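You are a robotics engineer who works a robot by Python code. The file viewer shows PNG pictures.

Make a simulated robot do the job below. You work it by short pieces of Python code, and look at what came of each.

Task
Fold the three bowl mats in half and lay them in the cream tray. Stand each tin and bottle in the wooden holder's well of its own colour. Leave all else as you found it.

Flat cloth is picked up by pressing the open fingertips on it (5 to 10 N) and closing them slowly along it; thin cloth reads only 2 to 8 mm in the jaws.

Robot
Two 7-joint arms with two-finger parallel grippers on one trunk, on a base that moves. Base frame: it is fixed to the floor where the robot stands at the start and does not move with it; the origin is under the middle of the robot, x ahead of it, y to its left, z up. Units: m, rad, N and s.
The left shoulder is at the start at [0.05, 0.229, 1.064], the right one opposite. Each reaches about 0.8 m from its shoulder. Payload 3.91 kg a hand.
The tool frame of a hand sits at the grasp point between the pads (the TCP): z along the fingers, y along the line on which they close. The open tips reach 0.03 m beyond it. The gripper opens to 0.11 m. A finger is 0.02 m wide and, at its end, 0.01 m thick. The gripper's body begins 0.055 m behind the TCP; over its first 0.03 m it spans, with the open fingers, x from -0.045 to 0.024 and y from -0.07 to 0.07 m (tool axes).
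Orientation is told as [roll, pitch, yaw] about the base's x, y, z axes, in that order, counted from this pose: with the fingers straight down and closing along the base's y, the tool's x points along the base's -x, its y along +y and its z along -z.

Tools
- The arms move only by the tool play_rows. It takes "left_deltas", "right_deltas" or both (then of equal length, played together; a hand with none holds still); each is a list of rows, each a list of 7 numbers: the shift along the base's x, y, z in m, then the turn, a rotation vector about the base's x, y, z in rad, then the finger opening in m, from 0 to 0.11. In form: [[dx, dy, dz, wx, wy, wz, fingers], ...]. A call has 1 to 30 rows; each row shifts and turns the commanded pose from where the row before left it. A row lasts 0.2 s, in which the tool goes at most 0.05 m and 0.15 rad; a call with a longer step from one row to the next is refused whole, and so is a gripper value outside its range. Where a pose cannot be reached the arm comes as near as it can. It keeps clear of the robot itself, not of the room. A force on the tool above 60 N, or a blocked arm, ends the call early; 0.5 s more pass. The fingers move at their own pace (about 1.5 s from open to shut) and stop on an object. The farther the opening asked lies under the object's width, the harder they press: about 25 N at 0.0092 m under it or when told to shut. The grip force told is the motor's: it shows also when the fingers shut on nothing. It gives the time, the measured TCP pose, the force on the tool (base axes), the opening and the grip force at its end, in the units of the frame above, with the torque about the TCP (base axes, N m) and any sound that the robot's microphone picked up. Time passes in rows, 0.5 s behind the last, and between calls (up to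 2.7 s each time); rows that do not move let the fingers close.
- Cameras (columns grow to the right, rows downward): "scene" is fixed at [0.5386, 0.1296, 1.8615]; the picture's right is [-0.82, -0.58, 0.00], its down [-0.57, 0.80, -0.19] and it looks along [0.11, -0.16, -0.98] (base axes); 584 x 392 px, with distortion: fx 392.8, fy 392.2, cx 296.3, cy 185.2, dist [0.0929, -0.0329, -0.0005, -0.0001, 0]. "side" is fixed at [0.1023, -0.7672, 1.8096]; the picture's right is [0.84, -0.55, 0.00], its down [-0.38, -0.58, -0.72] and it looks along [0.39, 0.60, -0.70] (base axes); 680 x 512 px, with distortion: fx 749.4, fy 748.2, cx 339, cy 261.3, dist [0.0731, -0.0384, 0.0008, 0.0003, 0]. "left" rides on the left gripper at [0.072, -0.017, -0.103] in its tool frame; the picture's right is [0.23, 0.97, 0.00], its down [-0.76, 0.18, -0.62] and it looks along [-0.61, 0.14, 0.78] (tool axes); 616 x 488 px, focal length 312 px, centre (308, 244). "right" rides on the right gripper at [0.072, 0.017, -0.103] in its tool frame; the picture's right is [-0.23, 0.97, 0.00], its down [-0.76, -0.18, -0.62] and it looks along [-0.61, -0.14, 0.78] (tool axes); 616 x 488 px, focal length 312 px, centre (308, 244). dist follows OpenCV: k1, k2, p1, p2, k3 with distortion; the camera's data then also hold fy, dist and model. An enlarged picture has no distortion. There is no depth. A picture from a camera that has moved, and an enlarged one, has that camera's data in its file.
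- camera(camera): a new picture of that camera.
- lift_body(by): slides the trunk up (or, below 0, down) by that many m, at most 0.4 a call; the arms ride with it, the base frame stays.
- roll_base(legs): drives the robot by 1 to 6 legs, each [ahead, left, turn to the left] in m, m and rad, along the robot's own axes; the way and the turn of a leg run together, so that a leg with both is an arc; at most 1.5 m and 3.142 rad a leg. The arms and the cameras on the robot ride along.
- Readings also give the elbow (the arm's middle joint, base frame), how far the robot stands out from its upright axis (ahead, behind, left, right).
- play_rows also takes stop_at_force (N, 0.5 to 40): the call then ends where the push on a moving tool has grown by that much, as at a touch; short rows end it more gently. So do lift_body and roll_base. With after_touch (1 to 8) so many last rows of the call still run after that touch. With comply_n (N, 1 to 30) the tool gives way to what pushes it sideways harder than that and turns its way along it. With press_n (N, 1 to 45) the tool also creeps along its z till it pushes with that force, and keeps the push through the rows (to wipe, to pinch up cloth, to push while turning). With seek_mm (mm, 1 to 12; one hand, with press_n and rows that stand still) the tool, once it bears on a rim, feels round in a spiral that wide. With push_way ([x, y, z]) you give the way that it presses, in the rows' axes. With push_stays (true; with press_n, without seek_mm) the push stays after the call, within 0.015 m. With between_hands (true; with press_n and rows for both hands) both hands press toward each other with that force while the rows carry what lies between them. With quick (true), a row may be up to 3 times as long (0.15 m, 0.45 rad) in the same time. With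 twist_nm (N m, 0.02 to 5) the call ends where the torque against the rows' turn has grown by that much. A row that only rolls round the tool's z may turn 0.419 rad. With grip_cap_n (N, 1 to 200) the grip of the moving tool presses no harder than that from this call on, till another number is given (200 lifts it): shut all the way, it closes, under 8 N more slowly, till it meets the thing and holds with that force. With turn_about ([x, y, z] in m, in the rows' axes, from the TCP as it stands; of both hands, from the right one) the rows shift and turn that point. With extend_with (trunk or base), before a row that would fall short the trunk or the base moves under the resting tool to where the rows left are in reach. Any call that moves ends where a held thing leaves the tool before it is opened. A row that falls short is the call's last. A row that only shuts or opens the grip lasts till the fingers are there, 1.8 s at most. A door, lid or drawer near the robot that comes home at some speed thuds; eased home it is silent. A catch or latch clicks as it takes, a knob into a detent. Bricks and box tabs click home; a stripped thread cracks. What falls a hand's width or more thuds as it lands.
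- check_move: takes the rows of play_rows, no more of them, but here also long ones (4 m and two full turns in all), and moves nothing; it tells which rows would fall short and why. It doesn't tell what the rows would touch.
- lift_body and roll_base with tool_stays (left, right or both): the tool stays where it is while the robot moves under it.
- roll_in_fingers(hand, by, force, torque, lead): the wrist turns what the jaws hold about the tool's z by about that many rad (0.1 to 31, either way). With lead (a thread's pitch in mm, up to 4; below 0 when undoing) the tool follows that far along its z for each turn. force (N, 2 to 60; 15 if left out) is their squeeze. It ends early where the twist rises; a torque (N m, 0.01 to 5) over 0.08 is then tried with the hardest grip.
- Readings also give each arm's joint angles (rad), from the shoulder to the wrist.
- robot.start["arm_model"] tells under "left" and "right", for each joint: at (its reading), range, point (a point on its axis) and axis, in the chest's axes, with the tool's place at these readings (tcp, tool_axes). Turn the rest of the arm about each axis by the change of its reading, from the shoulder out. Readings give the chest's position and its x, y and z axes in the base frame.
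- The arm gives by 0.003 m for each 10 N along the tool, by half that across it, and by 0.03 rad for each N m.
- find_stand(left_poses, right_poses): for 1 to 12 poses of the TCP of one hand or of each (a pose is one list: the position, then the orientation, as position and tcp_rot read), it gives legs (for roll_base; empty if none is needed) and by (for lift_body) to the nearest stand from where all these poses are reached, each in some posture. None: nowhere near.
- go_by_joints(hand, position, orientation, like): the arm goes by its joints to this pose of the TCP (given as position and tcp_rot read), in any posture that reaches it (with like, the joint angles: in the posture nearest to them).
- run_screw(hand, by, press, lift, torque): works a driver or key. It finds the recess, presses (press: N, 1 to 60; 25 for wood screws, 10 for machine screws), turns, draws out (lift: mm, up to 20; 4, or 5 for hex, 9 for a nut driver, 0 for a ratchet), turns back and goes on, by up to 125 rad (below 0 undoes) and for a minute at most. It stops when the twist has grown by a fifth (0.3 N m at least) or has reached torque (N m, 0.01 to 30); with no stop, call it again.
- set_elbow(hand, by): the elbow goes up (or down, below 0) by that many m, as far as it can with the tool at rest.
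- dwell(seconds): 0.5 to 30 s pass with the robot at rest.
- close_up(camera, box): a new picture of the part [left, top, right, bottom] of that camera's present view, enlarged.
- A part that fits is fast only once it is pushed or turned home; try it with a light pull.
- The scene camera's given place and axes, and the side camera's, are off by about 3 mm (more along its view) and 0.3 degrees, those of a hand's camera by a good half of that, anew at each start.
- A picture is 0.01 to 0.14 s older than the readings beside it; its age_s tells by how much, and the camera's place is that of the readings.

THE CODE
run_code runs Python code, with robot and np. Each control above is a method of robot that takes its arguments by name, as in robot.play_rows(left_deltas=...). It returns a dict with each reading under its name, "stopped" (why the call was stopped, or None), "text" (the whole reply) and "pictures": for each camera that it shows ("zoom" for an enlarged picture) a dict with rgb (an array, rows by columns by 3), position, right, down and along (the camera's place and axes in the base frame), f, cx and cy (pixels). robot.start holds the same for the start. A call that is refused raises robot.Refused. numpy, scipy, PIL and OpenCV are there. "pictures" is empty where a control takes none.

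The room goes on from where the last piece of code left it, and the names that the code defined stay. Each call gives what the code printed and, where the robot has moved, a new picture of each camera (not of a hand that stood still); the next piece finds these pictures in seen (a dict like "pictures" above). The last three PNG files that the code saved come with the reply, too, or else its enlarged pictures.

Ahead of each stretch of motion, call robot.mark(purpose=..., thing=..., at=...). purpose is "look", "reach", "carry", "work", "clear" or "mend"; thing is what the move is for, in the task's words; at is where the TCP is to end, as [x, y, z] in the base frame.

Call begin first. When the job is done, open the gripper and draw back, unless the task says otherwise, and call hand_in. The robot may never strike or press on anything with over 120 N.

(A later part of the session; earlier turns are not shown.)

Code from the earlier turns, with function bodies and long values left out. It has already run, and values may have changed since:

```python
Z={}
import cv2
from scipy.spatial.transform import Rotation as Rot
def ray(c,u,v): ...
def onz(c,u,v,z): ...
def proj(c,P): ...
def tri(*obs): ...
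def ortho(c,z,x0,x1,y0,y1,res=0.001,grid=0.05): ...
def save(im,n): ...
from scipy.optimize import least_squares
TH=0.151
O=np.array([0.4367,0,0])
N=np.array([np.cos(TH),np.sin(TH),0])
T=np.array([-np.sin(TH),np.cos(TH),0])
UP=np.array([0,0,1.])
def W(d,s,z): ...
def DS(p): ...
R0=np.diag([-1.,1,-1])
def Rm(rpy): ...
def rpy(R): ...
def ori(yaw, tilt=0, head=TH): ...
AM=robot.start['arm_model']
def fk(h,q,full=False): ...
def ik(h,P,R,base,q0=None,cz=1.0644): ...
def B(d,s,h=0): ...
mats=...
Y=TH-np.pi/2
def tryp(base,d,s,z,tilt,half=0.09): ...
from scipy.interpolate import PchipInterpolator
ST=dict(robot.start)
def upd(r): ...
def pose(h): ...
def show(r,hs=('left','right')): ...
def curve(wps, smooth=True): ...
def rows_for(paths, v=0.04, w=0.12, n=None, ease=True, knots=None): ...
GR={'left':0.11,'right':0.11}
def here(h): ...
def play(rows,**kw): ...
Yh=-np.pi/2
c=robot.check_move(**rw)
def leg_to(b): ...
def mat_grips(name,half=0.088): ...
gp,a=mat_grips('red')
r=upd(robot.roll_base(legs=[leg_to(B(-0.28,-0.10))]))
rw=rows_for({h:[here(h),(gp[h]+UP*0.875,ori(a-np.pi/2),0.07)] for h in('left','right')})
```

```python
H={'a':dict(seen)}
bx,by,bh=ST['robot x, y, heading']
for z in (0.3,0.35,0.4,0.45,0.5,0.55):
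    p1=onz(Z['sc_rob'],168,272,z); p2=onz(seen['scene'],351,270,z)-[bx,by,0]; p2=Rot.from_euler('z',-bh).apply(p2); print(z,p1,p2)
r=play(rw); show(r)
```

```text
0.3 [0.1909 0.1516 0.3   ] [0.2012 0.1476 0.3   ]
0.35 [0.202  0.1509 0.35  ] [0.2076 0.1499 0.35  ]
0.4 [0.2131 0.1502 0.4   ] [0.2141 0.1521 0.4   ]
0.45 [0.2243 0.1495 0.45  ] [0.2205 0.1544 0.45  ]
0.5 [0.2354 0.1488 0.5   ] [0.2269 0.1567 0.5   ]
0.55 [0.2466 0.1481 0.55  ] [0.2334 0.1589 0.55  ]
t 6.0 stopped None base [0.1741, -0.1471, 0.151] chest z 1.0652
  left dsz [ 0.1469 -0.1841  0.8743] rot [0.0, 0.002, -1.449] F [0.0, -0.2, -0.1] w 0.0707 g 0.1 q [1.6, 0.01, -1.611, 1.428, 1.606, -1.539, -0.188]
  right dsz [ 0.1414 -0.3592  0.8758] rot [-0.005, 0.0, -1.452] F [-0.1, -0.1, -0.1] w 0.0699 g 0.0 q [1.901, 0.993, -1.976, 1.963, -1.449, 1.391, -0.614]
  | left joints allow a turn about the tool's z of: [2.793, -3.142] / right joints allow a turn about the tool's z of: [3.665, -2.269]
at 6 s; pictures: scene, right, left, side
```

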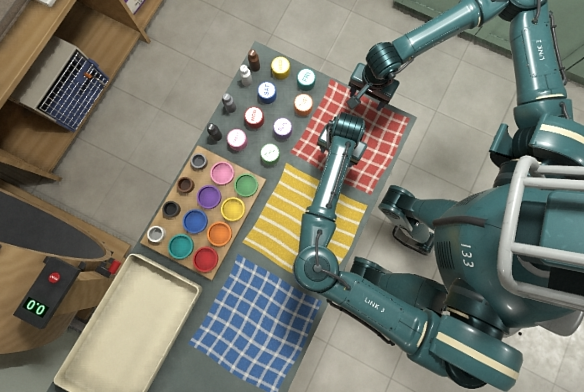

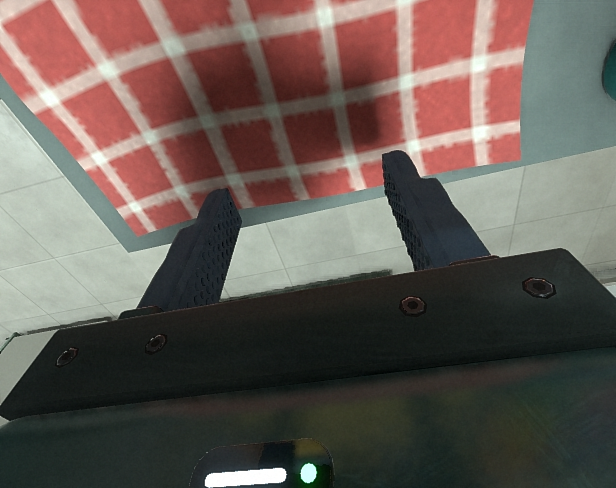

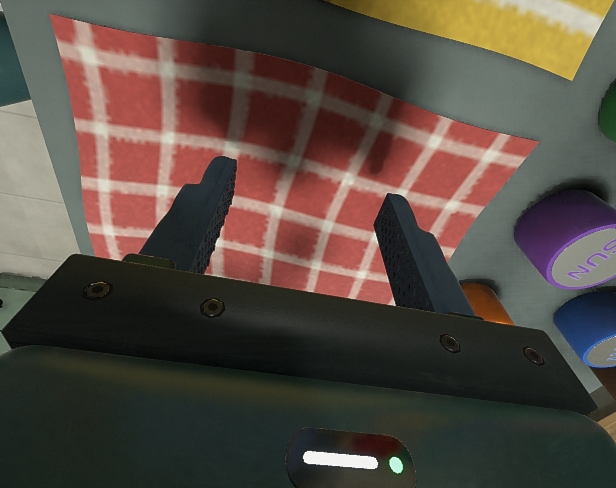

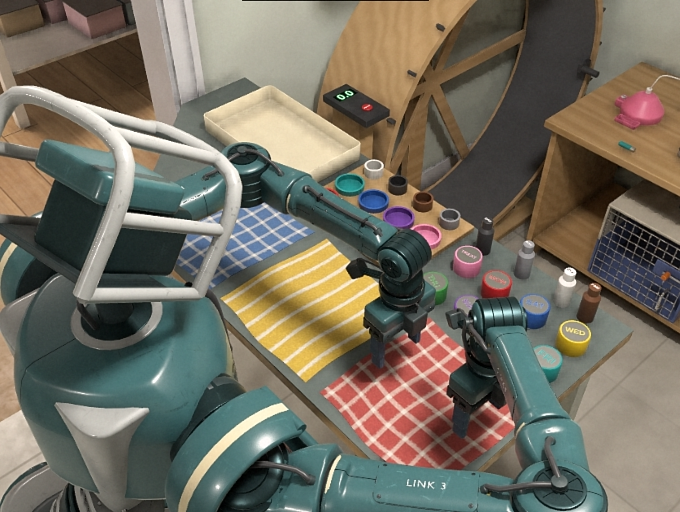

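```python
H['b']=dict(seen)
for z in (0.796,):
    a1,a2=onz(seen['left'],51,15,z),onz(seen['left'],539,142,z); print('left',DS(a1),DS(a2),DS((a1+a2)/2),np.linalg.norm(a1-a2))
    a1,a2=onz(seen['right'],137,238,z),onz(seen['right'],520,160,z); print('right',DS(a1),DS(a2),DS((a1+a2)/2),np.linalg.norm(a1-a2))
im=np.hstack([ortho(seen['left'],0.796,0.45,0.8,-0.42,-0.05,0.0007),ortho(seen['right'],0.796,0.45,0.8,-0.42,-0.05,0.0007)])
for i,h in enumerate(('left','right')):
    p=pose(h)[0]; cv2.circle(im,(int((-0.05-p[1])/0.0007)+i*im.shape[1]//2,int((0.8-p[0])/0.0007)),4,(0,255,0),-1)
save(im,'o1.png')
```

```text
left [ 0.0148 -0.1417  0.796 ] [ 0.2782 -0.1498  0.796 ] [ 0.1465 -0.1457  0.796 ] 0.263592981576323
right [ 0.0007 -0.3915  0.796 ] [ 0.267  -0.3987  0.796 ] [ 0.1338 -0.3951  0.796 ] 0.26647250353405233
at 6 s; pictures: o1.png
```

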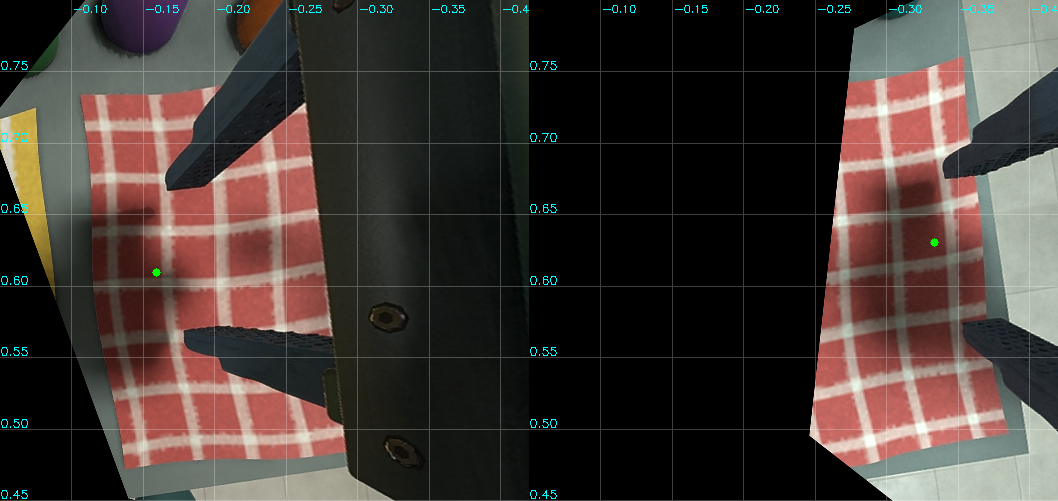

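```python
for z in (0.802,0.805):
    a1,a2=onz(seen['left'],51,15,z),onz(seen['left'],539,142,z); print('left',DS(a1),DS(a2),DS((a1+a2)/2),np.linalg.norm(a1-a2))
    a1,a2=onz(seen['right'],137,238,z),onz(seen['right'],520,160,z); print('right',DS(a1),DS(a2),DS((a1+a2)/2),np.linalg.norm(a1-a2))
# same corners from two hand-camera places
print('L red far-left',[DS(x) if i==0 else x for i,x in enumerate(tri((H['a']['left'],119,152),(H['b']['left'],539,142)))])
print('L yellow far-right',[DS(x) if i==0 else x for i,x in enumerate(tri((H['a']['left'],154,155),(H['b']['left'],572,80)))])
print('R red near-right',[DS(x) if i==0 else x for i,x in enumerate(tri((H['a']['right'],224,39),(H['b']['right'],137,238)))])
print('R red far-right',[DS(x) if i==0 else x for i,x in enumerate(tri((H['a']['right'],292,261),(H['b']['right'],520,160)))])
# fingertips in the hand cameras
for h in('left','right'):
    p,R=pose(h); im=seen[h]['rgb'].copy()
    for sy in(-1,1):
        for sx in(-1,1):
            for dy in (0,0.01):
                u=proj(seen[h],p+R@np.array([sx*0.01,sy*(ST[h+'_width']/2+dy),0.03]))[0]; cv2.circle(im,tuple(int(round(x)) for x in u),2,(0,255,0),-1)
    save(cv2.resize(im[100:330,100:520],None,fx=2.5,fy=2.5,interpolation=cv2.INTER_CUBIC),h+'.png')
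```

```text
left [ 0.0186 -0.1406  0.802 ] [ 0.2734 -0.1485  0.802 ] [ 0.146  -0.1446  0.802 ] 0.25487916400355204
right [ 0.0059 -0.3882  0.802 ] [ 0.2636 -0.3951  0.802 ] [ 0.1347 -0.3916  0.802 ] 0.25781142541268554
left [ 0.0205 -0.1401  0.805 ] [ 0.2709 -0.1479  0.805 ] [ 0.1457 -0.144   0.805 ] 0.25052225521716653
right [ 0.0085 -0.3865  0.805 ] [ 0.2619 -0.3933  0.805 ] [ 0.1352 -0.3899  0.805 ] 0.2534808863520021
L red far-left [array([ 0.2717, -0.1476,  0.8026]), np.float64(0.0011486358654269552)]
L yellow far-right [array([ 0.2686, -0.1161,  0.8002]), np.float64(0.0016457948984500278)]
R red near-right [array([ 0.0057, -0.3883,  0.8018]), np.float64(7.71452536770277e-05)]
R red far-right [array([ 0.267 , -0.399 ,  0.7934]), np.float64(0.0015369994092533223)]
at 6 s; pictures: left.png, right.png
```

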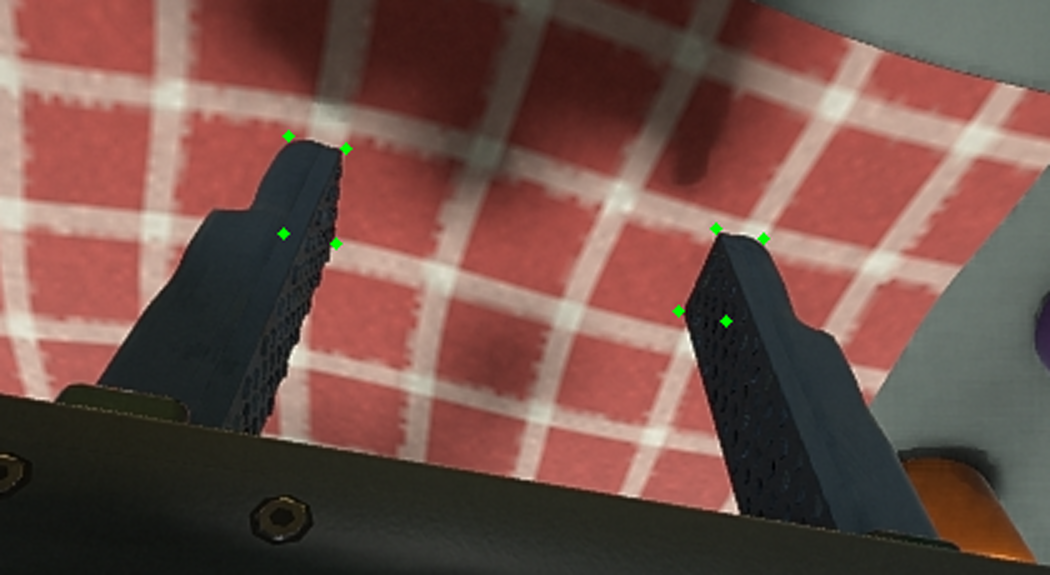

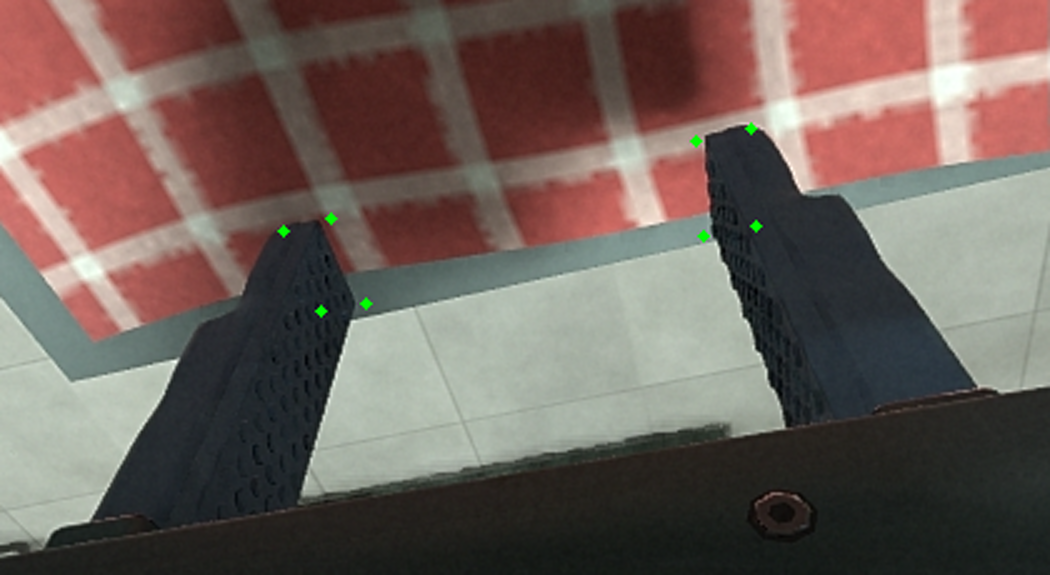

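```python
tg={'left':W(0.1453,-0.183,0.838),'right':W(0.1360,-0.356,0.838)}
rw=rows_for({h:[here(h),(tg[h],ori(a-np.pi/2),0.07)] for h in tg},n=5)
r=play(rw); show(r)
robot.mark(purpose='work',thing='red bowl mat',at=list(tg['right']-UP*0.008))
still=lambda g,n:[[0,0,0,0,0,0,g]]*n
r=play({'left_deltas':still(0.07,6),'right_deltas':still(0.07,6)},press_n=7); show(r)
```

```text
t 7.4 stopped None base [0.1741, -0.1471, 0.151] chest z 1.0652
  left dsz [ 0.1451 -0.1824  0.8379] rot [0.0, 0.002, -1.449] F [0.0, -0.1, 0.1] w 0.0707 g 0.1 q [1.539, 0.014, -1.651, 1.431, 1.55, -1.489, -0.182]
  right dsz [ 0.1363 -0.3559  0.8377] rot [0.003, 0.003, -1.45] F [-0.1, 0.0, 0.1] w 0.0699 g 0.0 q [1.822, 0.991, -2.004, 1.983, -1.534, 1.309, -0.579]
  | left joints allow a turn about the tool's z of: [2.793, -3.142] / right joints allow a turn about the tool's z of: [3.491, -2.443]
t 8.8 stopped None base [0.1741, -0.1471, 0.151] chest z 1.0658
  left dsz [ 0.145  -0.1826  0.835 ] rot [0.003, 0.0, -1.453] F [-0.1, -0.1, 6.5] w 0.0685 g 2.0 q [1.532, 0.014, -1.655, 1.431, 1.541, -1.482, -0.188]
  right dsz [ 0.1357 -0.3561  0.8317] rot [0.0, 0.002, -1.45] F [0.6, -1.2, 7.3] w 0.0699 g 0.0 q [1.806, 0.988, -2.007, 1.976, -1.541, 1.3, -0.581]
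  | left joints allow a turn about the tool's z of: [2.793, -3.142] / right joints allow a turn about the tool's z of: [3.491, -2.443]
at 9 s; pictures: scene, right, left, side
```

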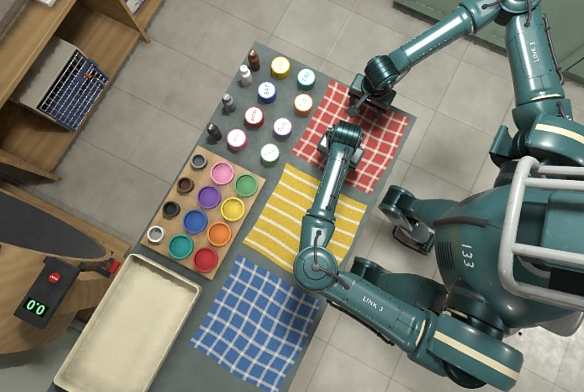

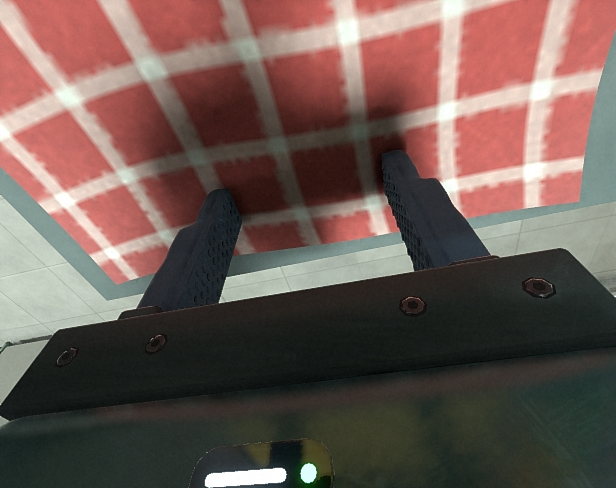

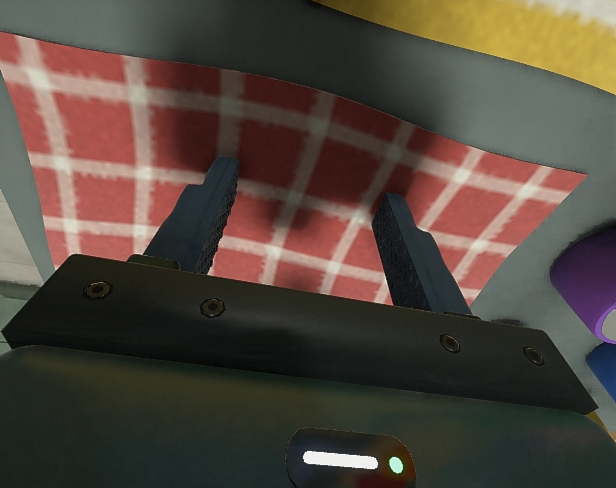

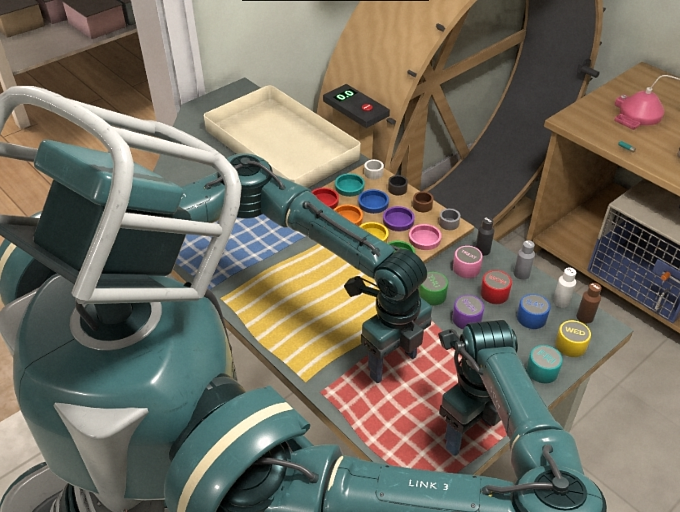

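```python
H['c']=dict(seen)
cl=[[0,0,0,0,0,0,float(g)] for g in list(np.arange(0.064,0.015,-0.006))+[0.0,0.0]]
r=play({'left_deltas':cl,'right_deltas':cl},press_n=7); show(r)
```

```text
t 17.8 stopped None base [0.1741, -0.1471, 0.151] chest z 1.0658
  left dsz [ 0.1459 -0.1835  0.8351] rot [0.003, -0.005, -1.454] F [1.1, -1.4, 7.0] w 0.0024 g 19.8 q [1.527, 0.014, -1.649, 1.426, 1.539, -1.482, -0.192]
  right dsz [ 0.1358 -0.3554  0.8316] rot [0.007, 0.006, -1.452] F [-1.9, 0.7, 8.1] w 0.0083 g 3.4 q [1.799, 0.991, -1.998, 1.981, -1.55, 1.299, -0.576]
  | left joints allow a turn about the tool's z of: [2.793, -3.142] / right joints allow a turn about the tool's z of: [3.491, -2.443]
at 18 s; pictures: scene, right, left, side
```

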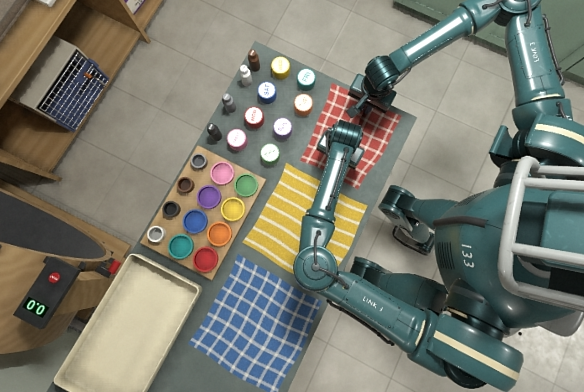

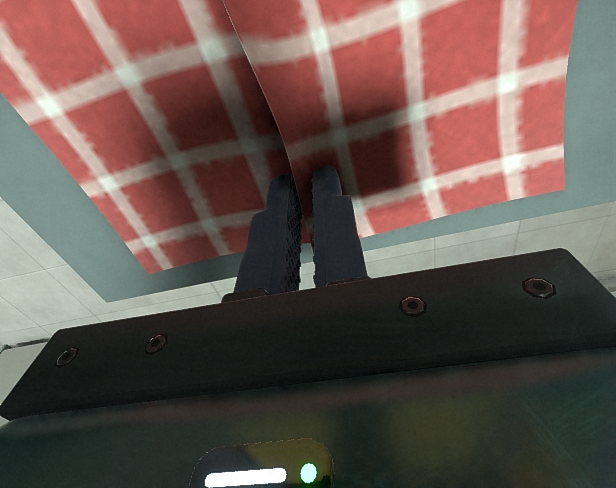

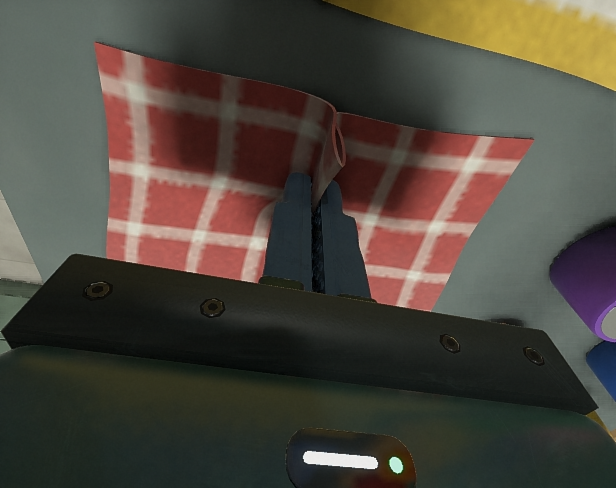

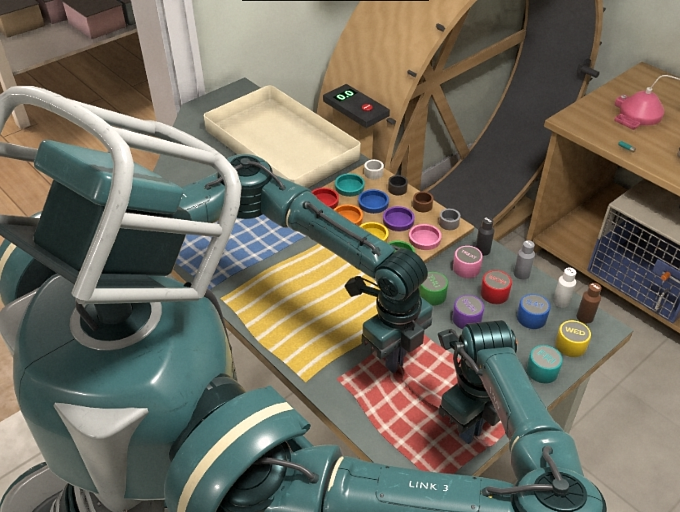

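```python
H['d']=dict(seen)
z=robot.close_up(camera='right',box=[200,80,400,300]); print(z['text'])
z=robot.close_up(camera='side',box=[330,320,530,480])
z=robot.close_up(camera='scene',box=[290,75,410,195])
```

```text
2.22 times; it has an f, cx and cy of its own
at 18 s; pictures: 028_zoom.png, 029_zoom.png, 030_zoom.png
```

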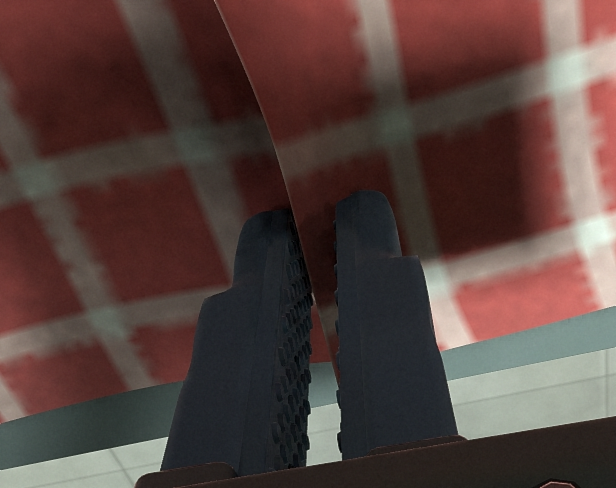

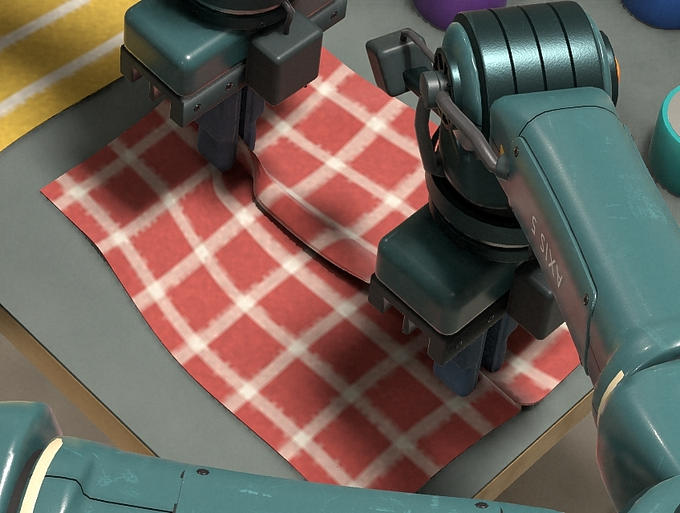

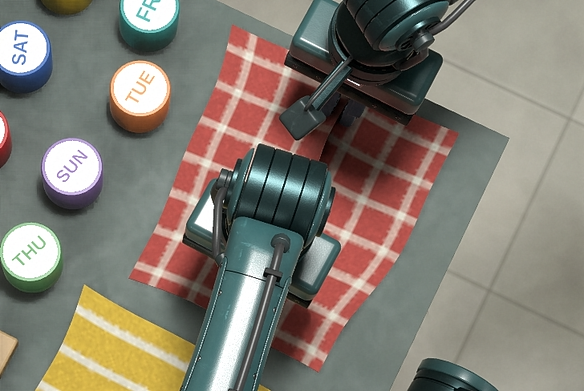

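```python
r=upd(robot.dwell(seconds=0.5)); show(r)
c=robot.camera(camera='right')['pictures']['right']
a1,a2=onz(c,146,274,0.802),onz(c,565,190,0.802); print('right',DS(a1),DS(a2),DS((a1+a2)/2),np.linalg.norm(a1-a2))
a1,a2=onz(H['d']['left'],95,43,0.804),onz(H['d']['left'],534,139,0.804); print('left',DS(a1),DS(a2),DS((a1+a2)/2),np.linalg.norm(a1-a2))
z=robot.close_up(camera='side',box=[420,390,510,460])
```

```text
t 18.3 stopped None base [0.1741, -0.1471, 0.151] chest z 1.0658
  left dsz [ 0.1459 -0.1835  0.8351] rot [0.003, -0.005, -1.454] F [1.5, -1.6, 7.0] w 0.0024 g 19.9 q [1.527, 0.014, -1.649, 1.426, 1.539, -1.482, -0.192]
  right dsz [ 0.1358 -0.3553  0.8315] rot [0.005, 0.005, -1.452] F [-1.9, 0.6, 8.3] w 0.0083 g 3.1 q [1.799, 0.991, -1.998, 1.981, -1.55, 1.299, -0.576]
right [ 0.0294 -0.3837  0.802 ] [ 0.257  -0.3873  0.802 ] [ 0.1432 -0.3855  0.802 ] 0.22766603690560933
left [ 0.0578 -0.1384  0.804 ] [ 0.2361 -0.1389  0.804 ] [ 0.147  -0.1386  0.804 ] 0.17826546726762074
at 18 s; pictures: scene, side, 033_zoom.png
```

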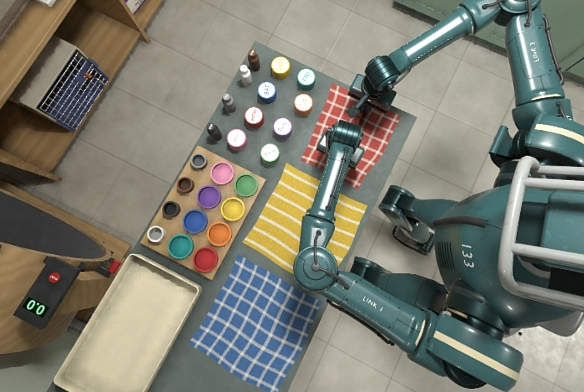

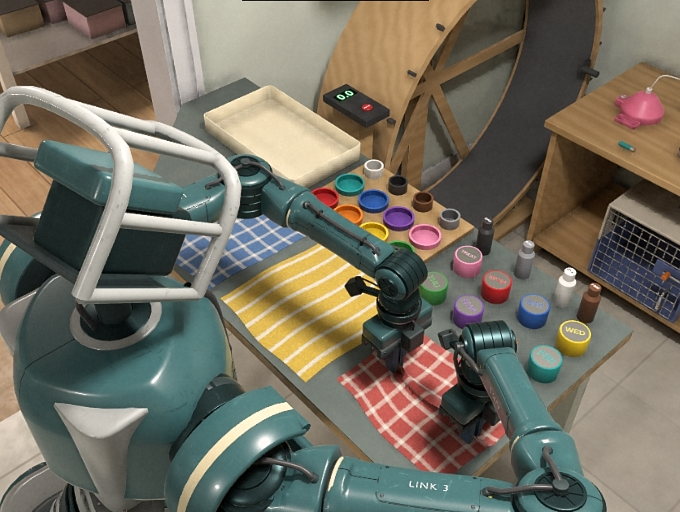

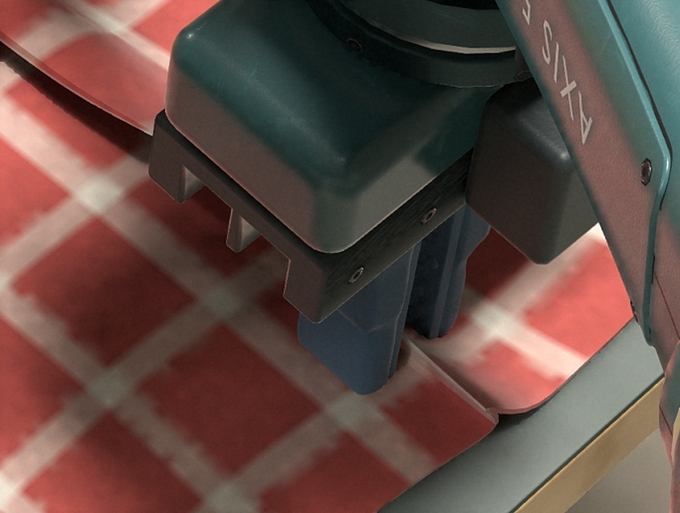

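```python
print(ST['right_moment'],ST['left_moment'])
robot.mark(purpose='mend',thing='red bowl mat',at=list(W(0.1435,-0.356,0.832)))
dn=N*0.0075
r=play({'right_deltas':[[0,0,0.004,0,0,0,0.012],[0,0,0.005,0,0,0,0.03],[dn[0],dn[1],0.001,0,0,0,0.055],[0,0,0,0,0,0,0.055]]}); show(r,['right']); print(r['right_moment'])
c=r['pictures']['right']; save(c['rgb'],'r1.png')
```

```text
[-0.02, 0.09, 0.0] [-0.05, -0.02, 0.03]
t 19.4 stopped None base [0.1741, -0.1471, 0.151] chest z 1.0657
  right dsz [ 0.1432 -0.3554  0.8386] rot [0.009, -0.004, -1.452] F [-0.3, -0.1, -0.1] w 0.0546 g 0.0 q [1.808, 0.976, -1.986, 1.958, -1.538, 1.319, -0.586]
  | right joints allow a turn about the tool's z of: [3.491, -2.269]
[0.01, -0.04, 0.0]
Traceback (most recent call last):
  File "code18", line 6, in <module>
    c=r['pictures']['right']; save(c['rgb'],'r1.png')
      ~~~~~~~~~~~~~^^^^^^^^^
KeyError: 'right'
at 19 s; pictures: scene, right, side
```

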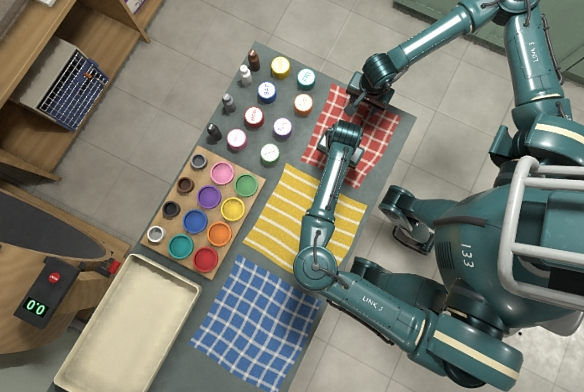

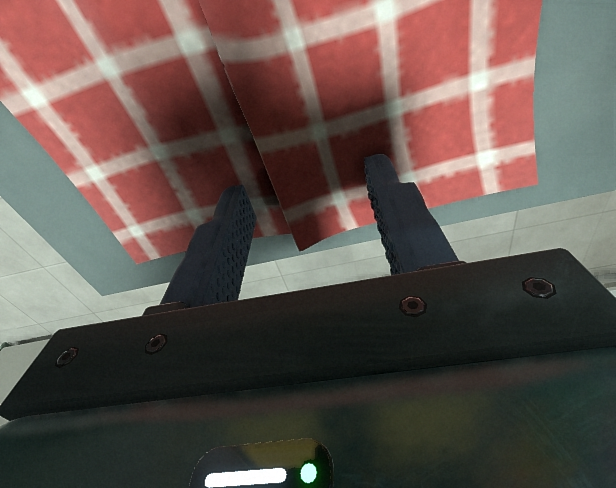

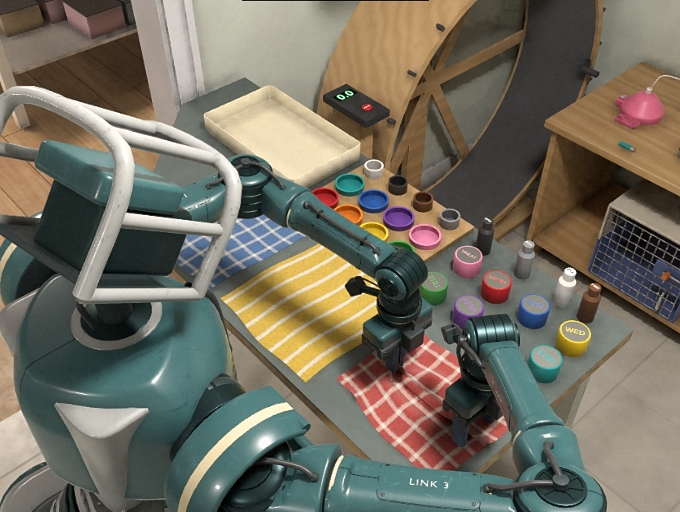

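```python
c=seen['right']
a1,a2=onz(c,137,264,0.802),onz(c,537,185,0.802); print('right',DS(a1),DS(a2),DS((a1+a2)/2),np.linalg.norm(a1-a2))
m0=np.array(ST['right_moment']); f0=np.array(ST['right_wrist_force'])
r=play({'right_deltas':still(0.055,6)},press_n=8); show(r,['right']); print(r['right_moment'])
dm=np.array(r['right_moment'])-m0; df=np.array(r['right_wrist_force'])-f0
mt=dm-np.cross([0,0,-0.03],df); print('centre of pressure along d', -(mt@T)/df[2],' along s',(mt@N)/df[2])
```

```text
right [ 0.0298 -0.3805  0.802 ] [ 0.2557 -0.3868  0.802 ] [ 0.1428 -0.3837  0.802 ] 0.2259672814387204
t 20.8 stopped None base [0.1741, -0.1471, 0.151] chest z 1.0658
  right dsz [ 0.1434 -0.3559  0.832 ] rot [0.003, -0.003, -1.45] F [-0.2, -1.6, 8.7] w 0.0546 g 0.1 q [1.791, 0.972, -1.99, 1.948, -1.545, 1.309, -0.59]
  | right joints allow a turn about the tool's z of: [3.491, -2.269]
[-0.07, 0.26, 0.04]
centre of pressure along d -0.03463831205370352  along s 0.0012474532949775976
at 21 s; pictures: scene, right, side
```

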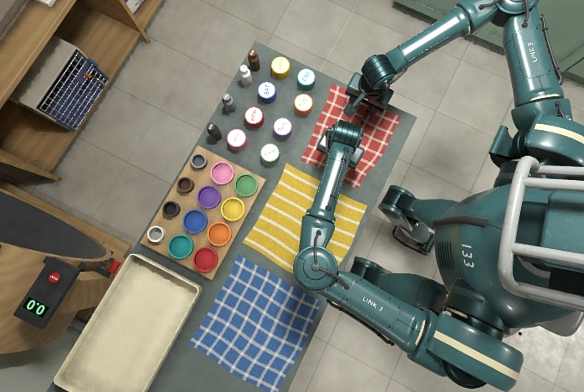

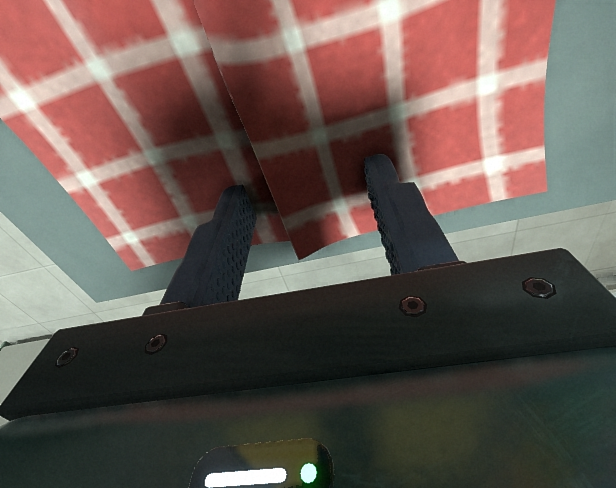

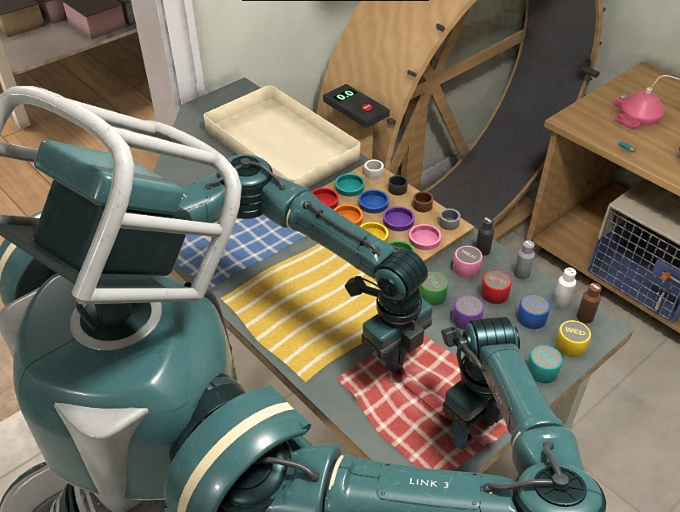

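```python
def cop(h,r,m0,f0):
    dm=np.array(r[h+'_moment'])-m0; df=np.array(r[h+'_wrist_force'])-f0
    mt=dm-np.cross([0,0,-0.03],df); return -(mt@T)/df[2],(mt@N)/df[2]
w=T*0.018; sh=-np.cross(w,[0,0,-0.03])
r=play({'right_deltas':[[*map(float,sh),*map(float,w),0.055]]+still(0.055,3)},press_n=8); show(r,['right']); print(r['right_moment'],cop('right',r,m0,f0))
```

```text
t 21.8 stopped None base [0.1741, -0.1471, 0.151] chest z 1.0658
  right dsz [ 0.1437 -0.356   0.8318] rot [-0.005, -0.002, -1.45] F [-1.6, -1.6, 8.1] w 0.0546 g 0.0 q [1.787, 0.969, -1.986, 1.939, -1.536, 1.312, -0.599]
  | right joints allow a turn about the tool's z of: [3.491, -2.269]
[-0.05, -0.08, -0.03] (np.float64(0.009249349763412197), np.float64(-0.00325768739590139))
at 22 s; pictures: scene, side
```

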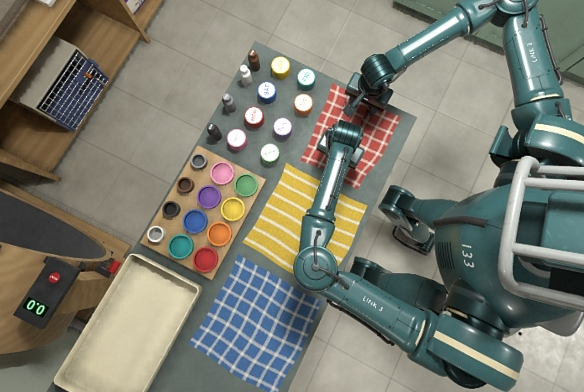

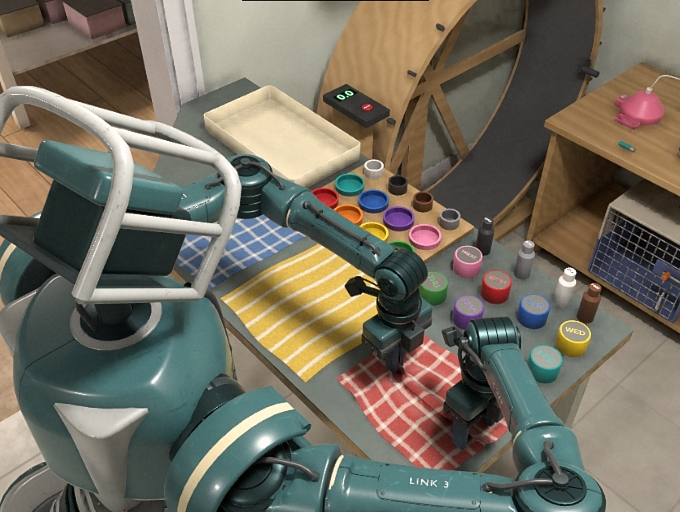

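```python
robot.mark(purpose='work',thing='red bowl mat',at=list(pose('right')[0]))
cl=[[0,0,0,0,0,0,float(g)] for g in [0.047,0.039,0.031,0.023,0.015,0.0,0.0]]
r=play({'right_deltas':cl},press_n=7); show(r); print(r['right_moment'])
z=robot.close_up(camera='side',box=[330,320,530,480])
```

```text
t 29.2 stopped None base [0.1741, -0.1471, 0.151] chest z 1.0658
  left dsz [ 0.1459 -0.1834  0.8351] rot [0.004, -0.005, -1.454] F [0.7, -1.1, 7.9] w 0.0024 g 20.1 q [1.529, 0.014, -1.649, 1.426, 1.539, -1.482, -0.192]
  right dsz [ 0.1432 -0.3554  0.8316] rot [-0.01, -0.003, -1.45] F [-1.4, 0.6, 5.6] w 0.0062 g 4.4 q [1.784, 0.967, -1.981, 1.937, -1.532, 1.318, -0.599]
  | right joints allow a turn about the tool's z of: [3.491, -2.269]
[0.02, 0.03, 0.03]
at 29 s; pictures: scene, right, side, 042_zoom.png
```

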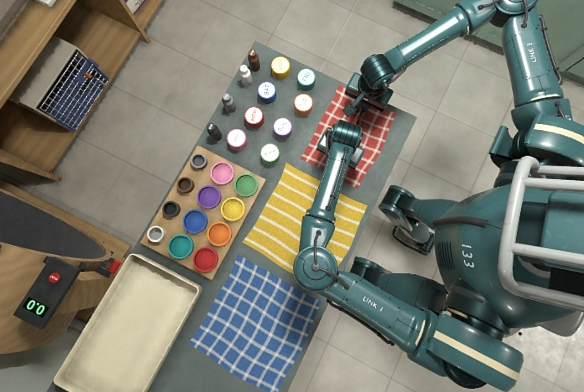

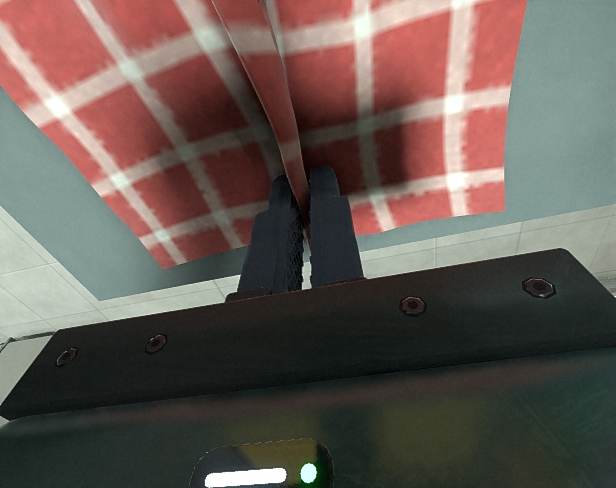

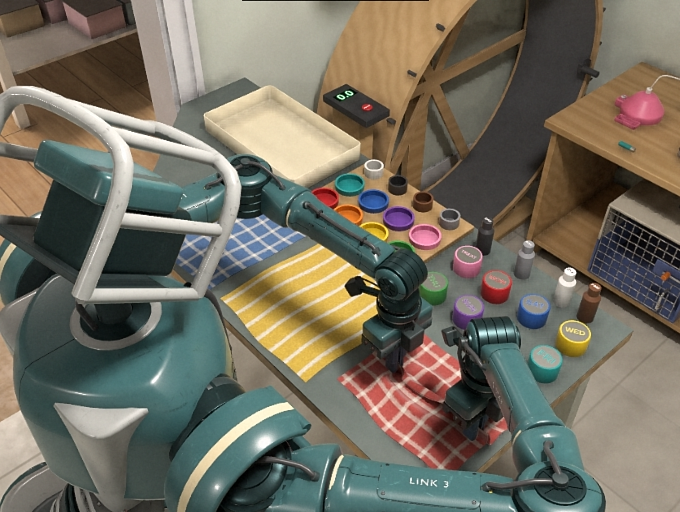

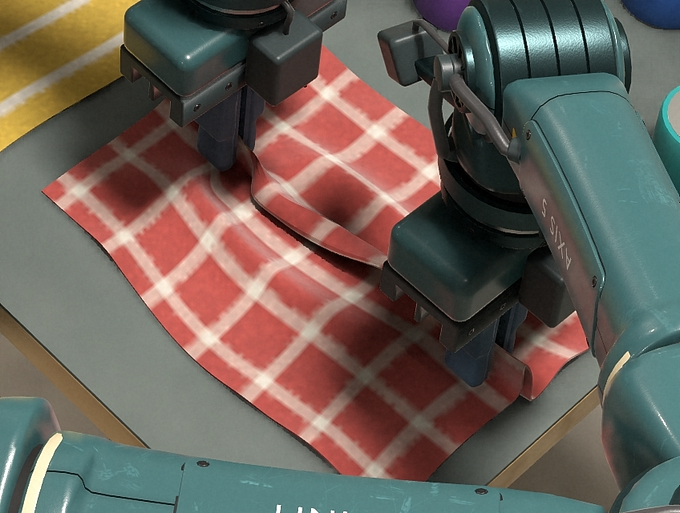

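```python
c=seen['right']
a1,a2=onz(c,163,269,0.802),onz(c,504,211,0.802); print('right',DS(a1),DS(a2),DS((a1+a2)/2),np.linalg.norm(a1-a2))
r=play({'left_deltas':[[0,0,0.002,0,0,0,0.0]]+still(0.0,2),'right_deltas':[[0,0,0.002,0,0,0,0.0]]+still(0.0,2)}); show(r)
```

```text
right [ 0.0469 -0.3843  0.802 ] [ 0.236  -0.3914  0.802 ] [ 0.1414 -0.3878  0.802 ] 0.1892858440691731
t 29.9 stopped None base [0.1741, -0.1471, 0.151] chest z 1.0656
  left dsz [ 0.1459 -0.1833  0.8354] rot [0.002, -0.003, -1.456] F [0.9, -1.5, 3.7] w 0.0024 g 20.1 q [1.529, 0.014, -1.649, 1.426, 1.541, -1.484, -0.192]
  right dsz [ 0.1431 -0.3558  0.8317] rot [-0.012, -0.004, -1.452] F [-1.4, 1.0, 2.2] w 0.0053 g 3.3 q [1.784, 0.969, -1.979, 1.937, -1.531, 1.321, -0.599]
  | left joints allow a turn about the tool's z of: [2.793, -3.142] / right joints allow a turn about the tool's z of: [3.491, -2.269]
at 30 s; pictures: scene, side
```

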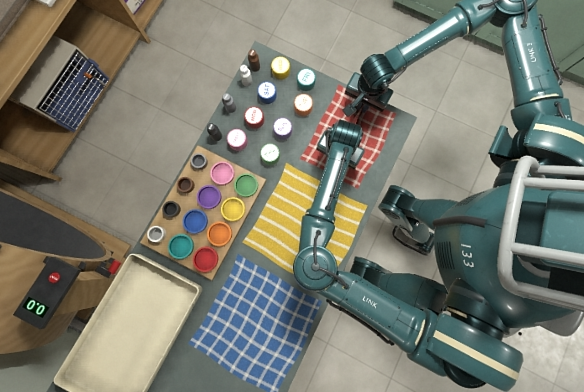

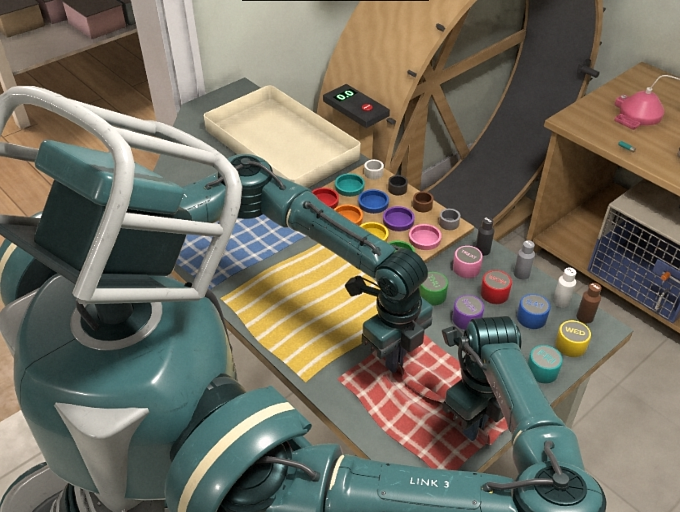

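```python
robot.mark(purpose='work',thing='red bowl mat',at=list(pose('right')[0]+UP*0.15))
up=[[0,0,0.002,0,0,0,0.0],[0,0,0.002,0,0,0,0.0],[0,0,0.002,0,0,0,0.0],[0,0,0.002,0,0,0,0.0]]
r=play({'left_deltas':up,'right_deltas':up}); show(r)
```

```text
t 31.0 stopped None base [0.1741, -0.1471, 0.151] chest z 1.0653
  left dsz [ 0.1453 -0.1827  0.8414] rot [-0.002, 0.0, -1.456] F [0.0, -0.3, -0.3] w 0.0024 g 19.5 q [1.538, 0.016, -1.639, 1.431, 1.55, -1.499, -0.192]
  right dsz [ 0.1434 -0.3556  0.8384] rot [-0.014, -0.003, -1.452] F [-0.1, 0.0, -0.3] w 0.0024 g 24.7 q [1.796, 0.972, -1.97, 1.941, -1.518, 1.337, -0.599]
  | left joints allow a turn about the tool's z of: [2.793, -3.142] / right joints allow a turn about the tool's z of: [3.491, -2.269]
at 31 s; pictures: scene, right, left, side
```

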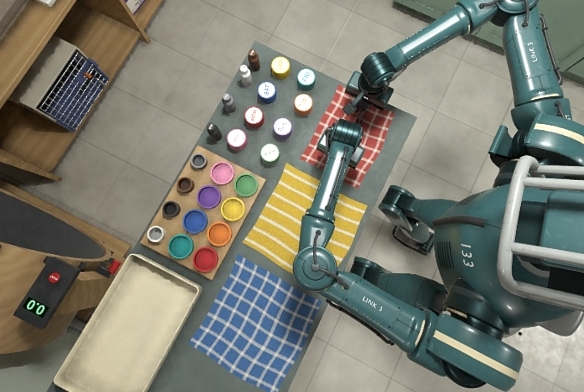

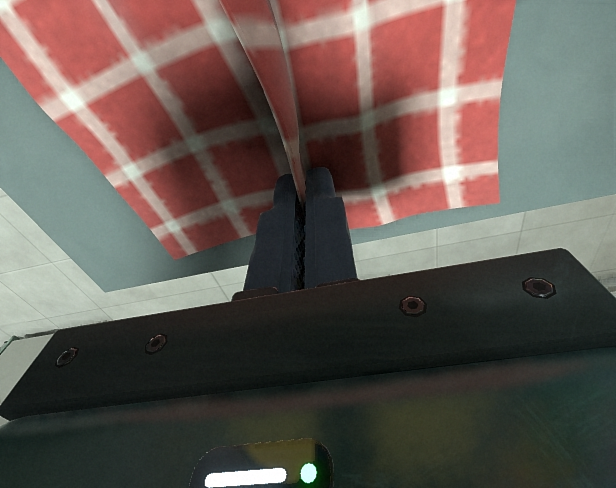

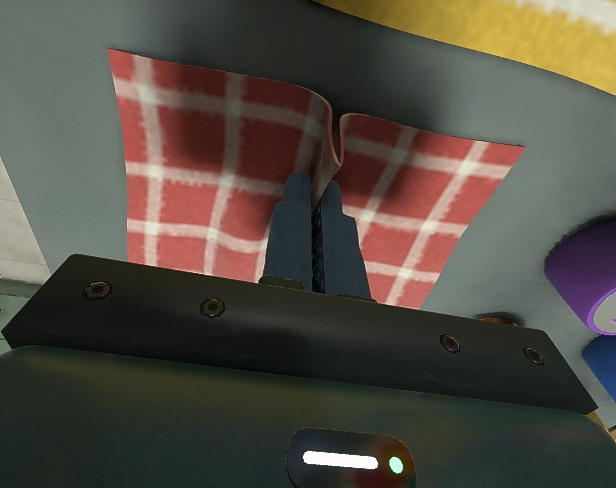

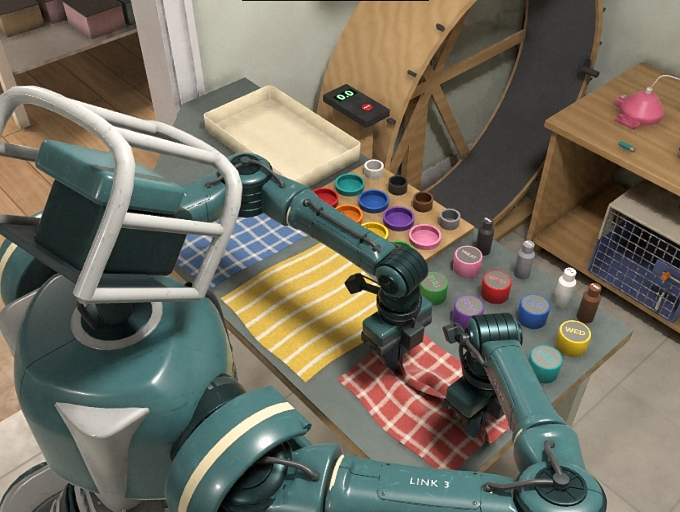

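```python
DZ={'left':0.0015,'right':-0.0015}
def pair(d,s,z,half,tilt=0,yaw=TH,g=0.0,tip=False):
    t=np.array([-np.sin(yaw),np.cos(yaw),0]); R=ori(yaw-np.pi/2,tilt,yaw)
    off=-R[:,2]*0.03 if tip else 0
    return {h:(W(d,s,z+DZ[h])+sg*half*t+off,R,g) for h,sg in(('left',1),('right',-1))}
def pair_rows(seq,**kw): return rows_for({h:[here(h)]+[w[h] for w in seq] for h in('left','right')},**kw)
pl,pr=pose('left')[0],pose('right')[0]; half=np.linalg.norm((pl-pr)[:2])/2+0.0005; c=DS((pl+pr)/2); print(half,c)
rw=pair_rows([pair(c[0],c[1],0.93,half,yaw=0.135),pair(0.15,-0.24,0.985,half),pair(0.16,-0.13,1.0,half)],v=0.022)
print(len(rw['left_deltas']))
r=play(rw); show(r)
z=robot.close_up(camera='side',box=[240,200,480,420])
```

```text
0.08695096876264605 [ 0.1444 -0.2692  0.8399]
15
t 34.5 stopped None base [0.1741, -0.1471, 0.151] chest z 1.0662
  left dsz [ 0.1598 -0.0428  1.0014] rot [-0.002, 0.002, -1.416] F [0.1, -0.4, -0.2] w 0.0024 g 19.3 q [1.765, 0.412, -1.422, 1.651, 1.772, -1.782, -0.295]
  right dsz [ 0.1604 -0.2174  0.9986] rot [0.0, 0.006, -1.417] F [-0.1, 0.0, -0.2] w 0.0024 g 25.5 q [2.016, 0.567, -1.752, 1.737, -1.19, 1.569, -0.435]
  | left joints allow a turn about the tool's z of: [2.618, -3.316] / right joints allow a turn about the tool's z of: [3.84, -2.618]
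at 35 s; pictures: scene, right, left, side, 049_zoom.png
```

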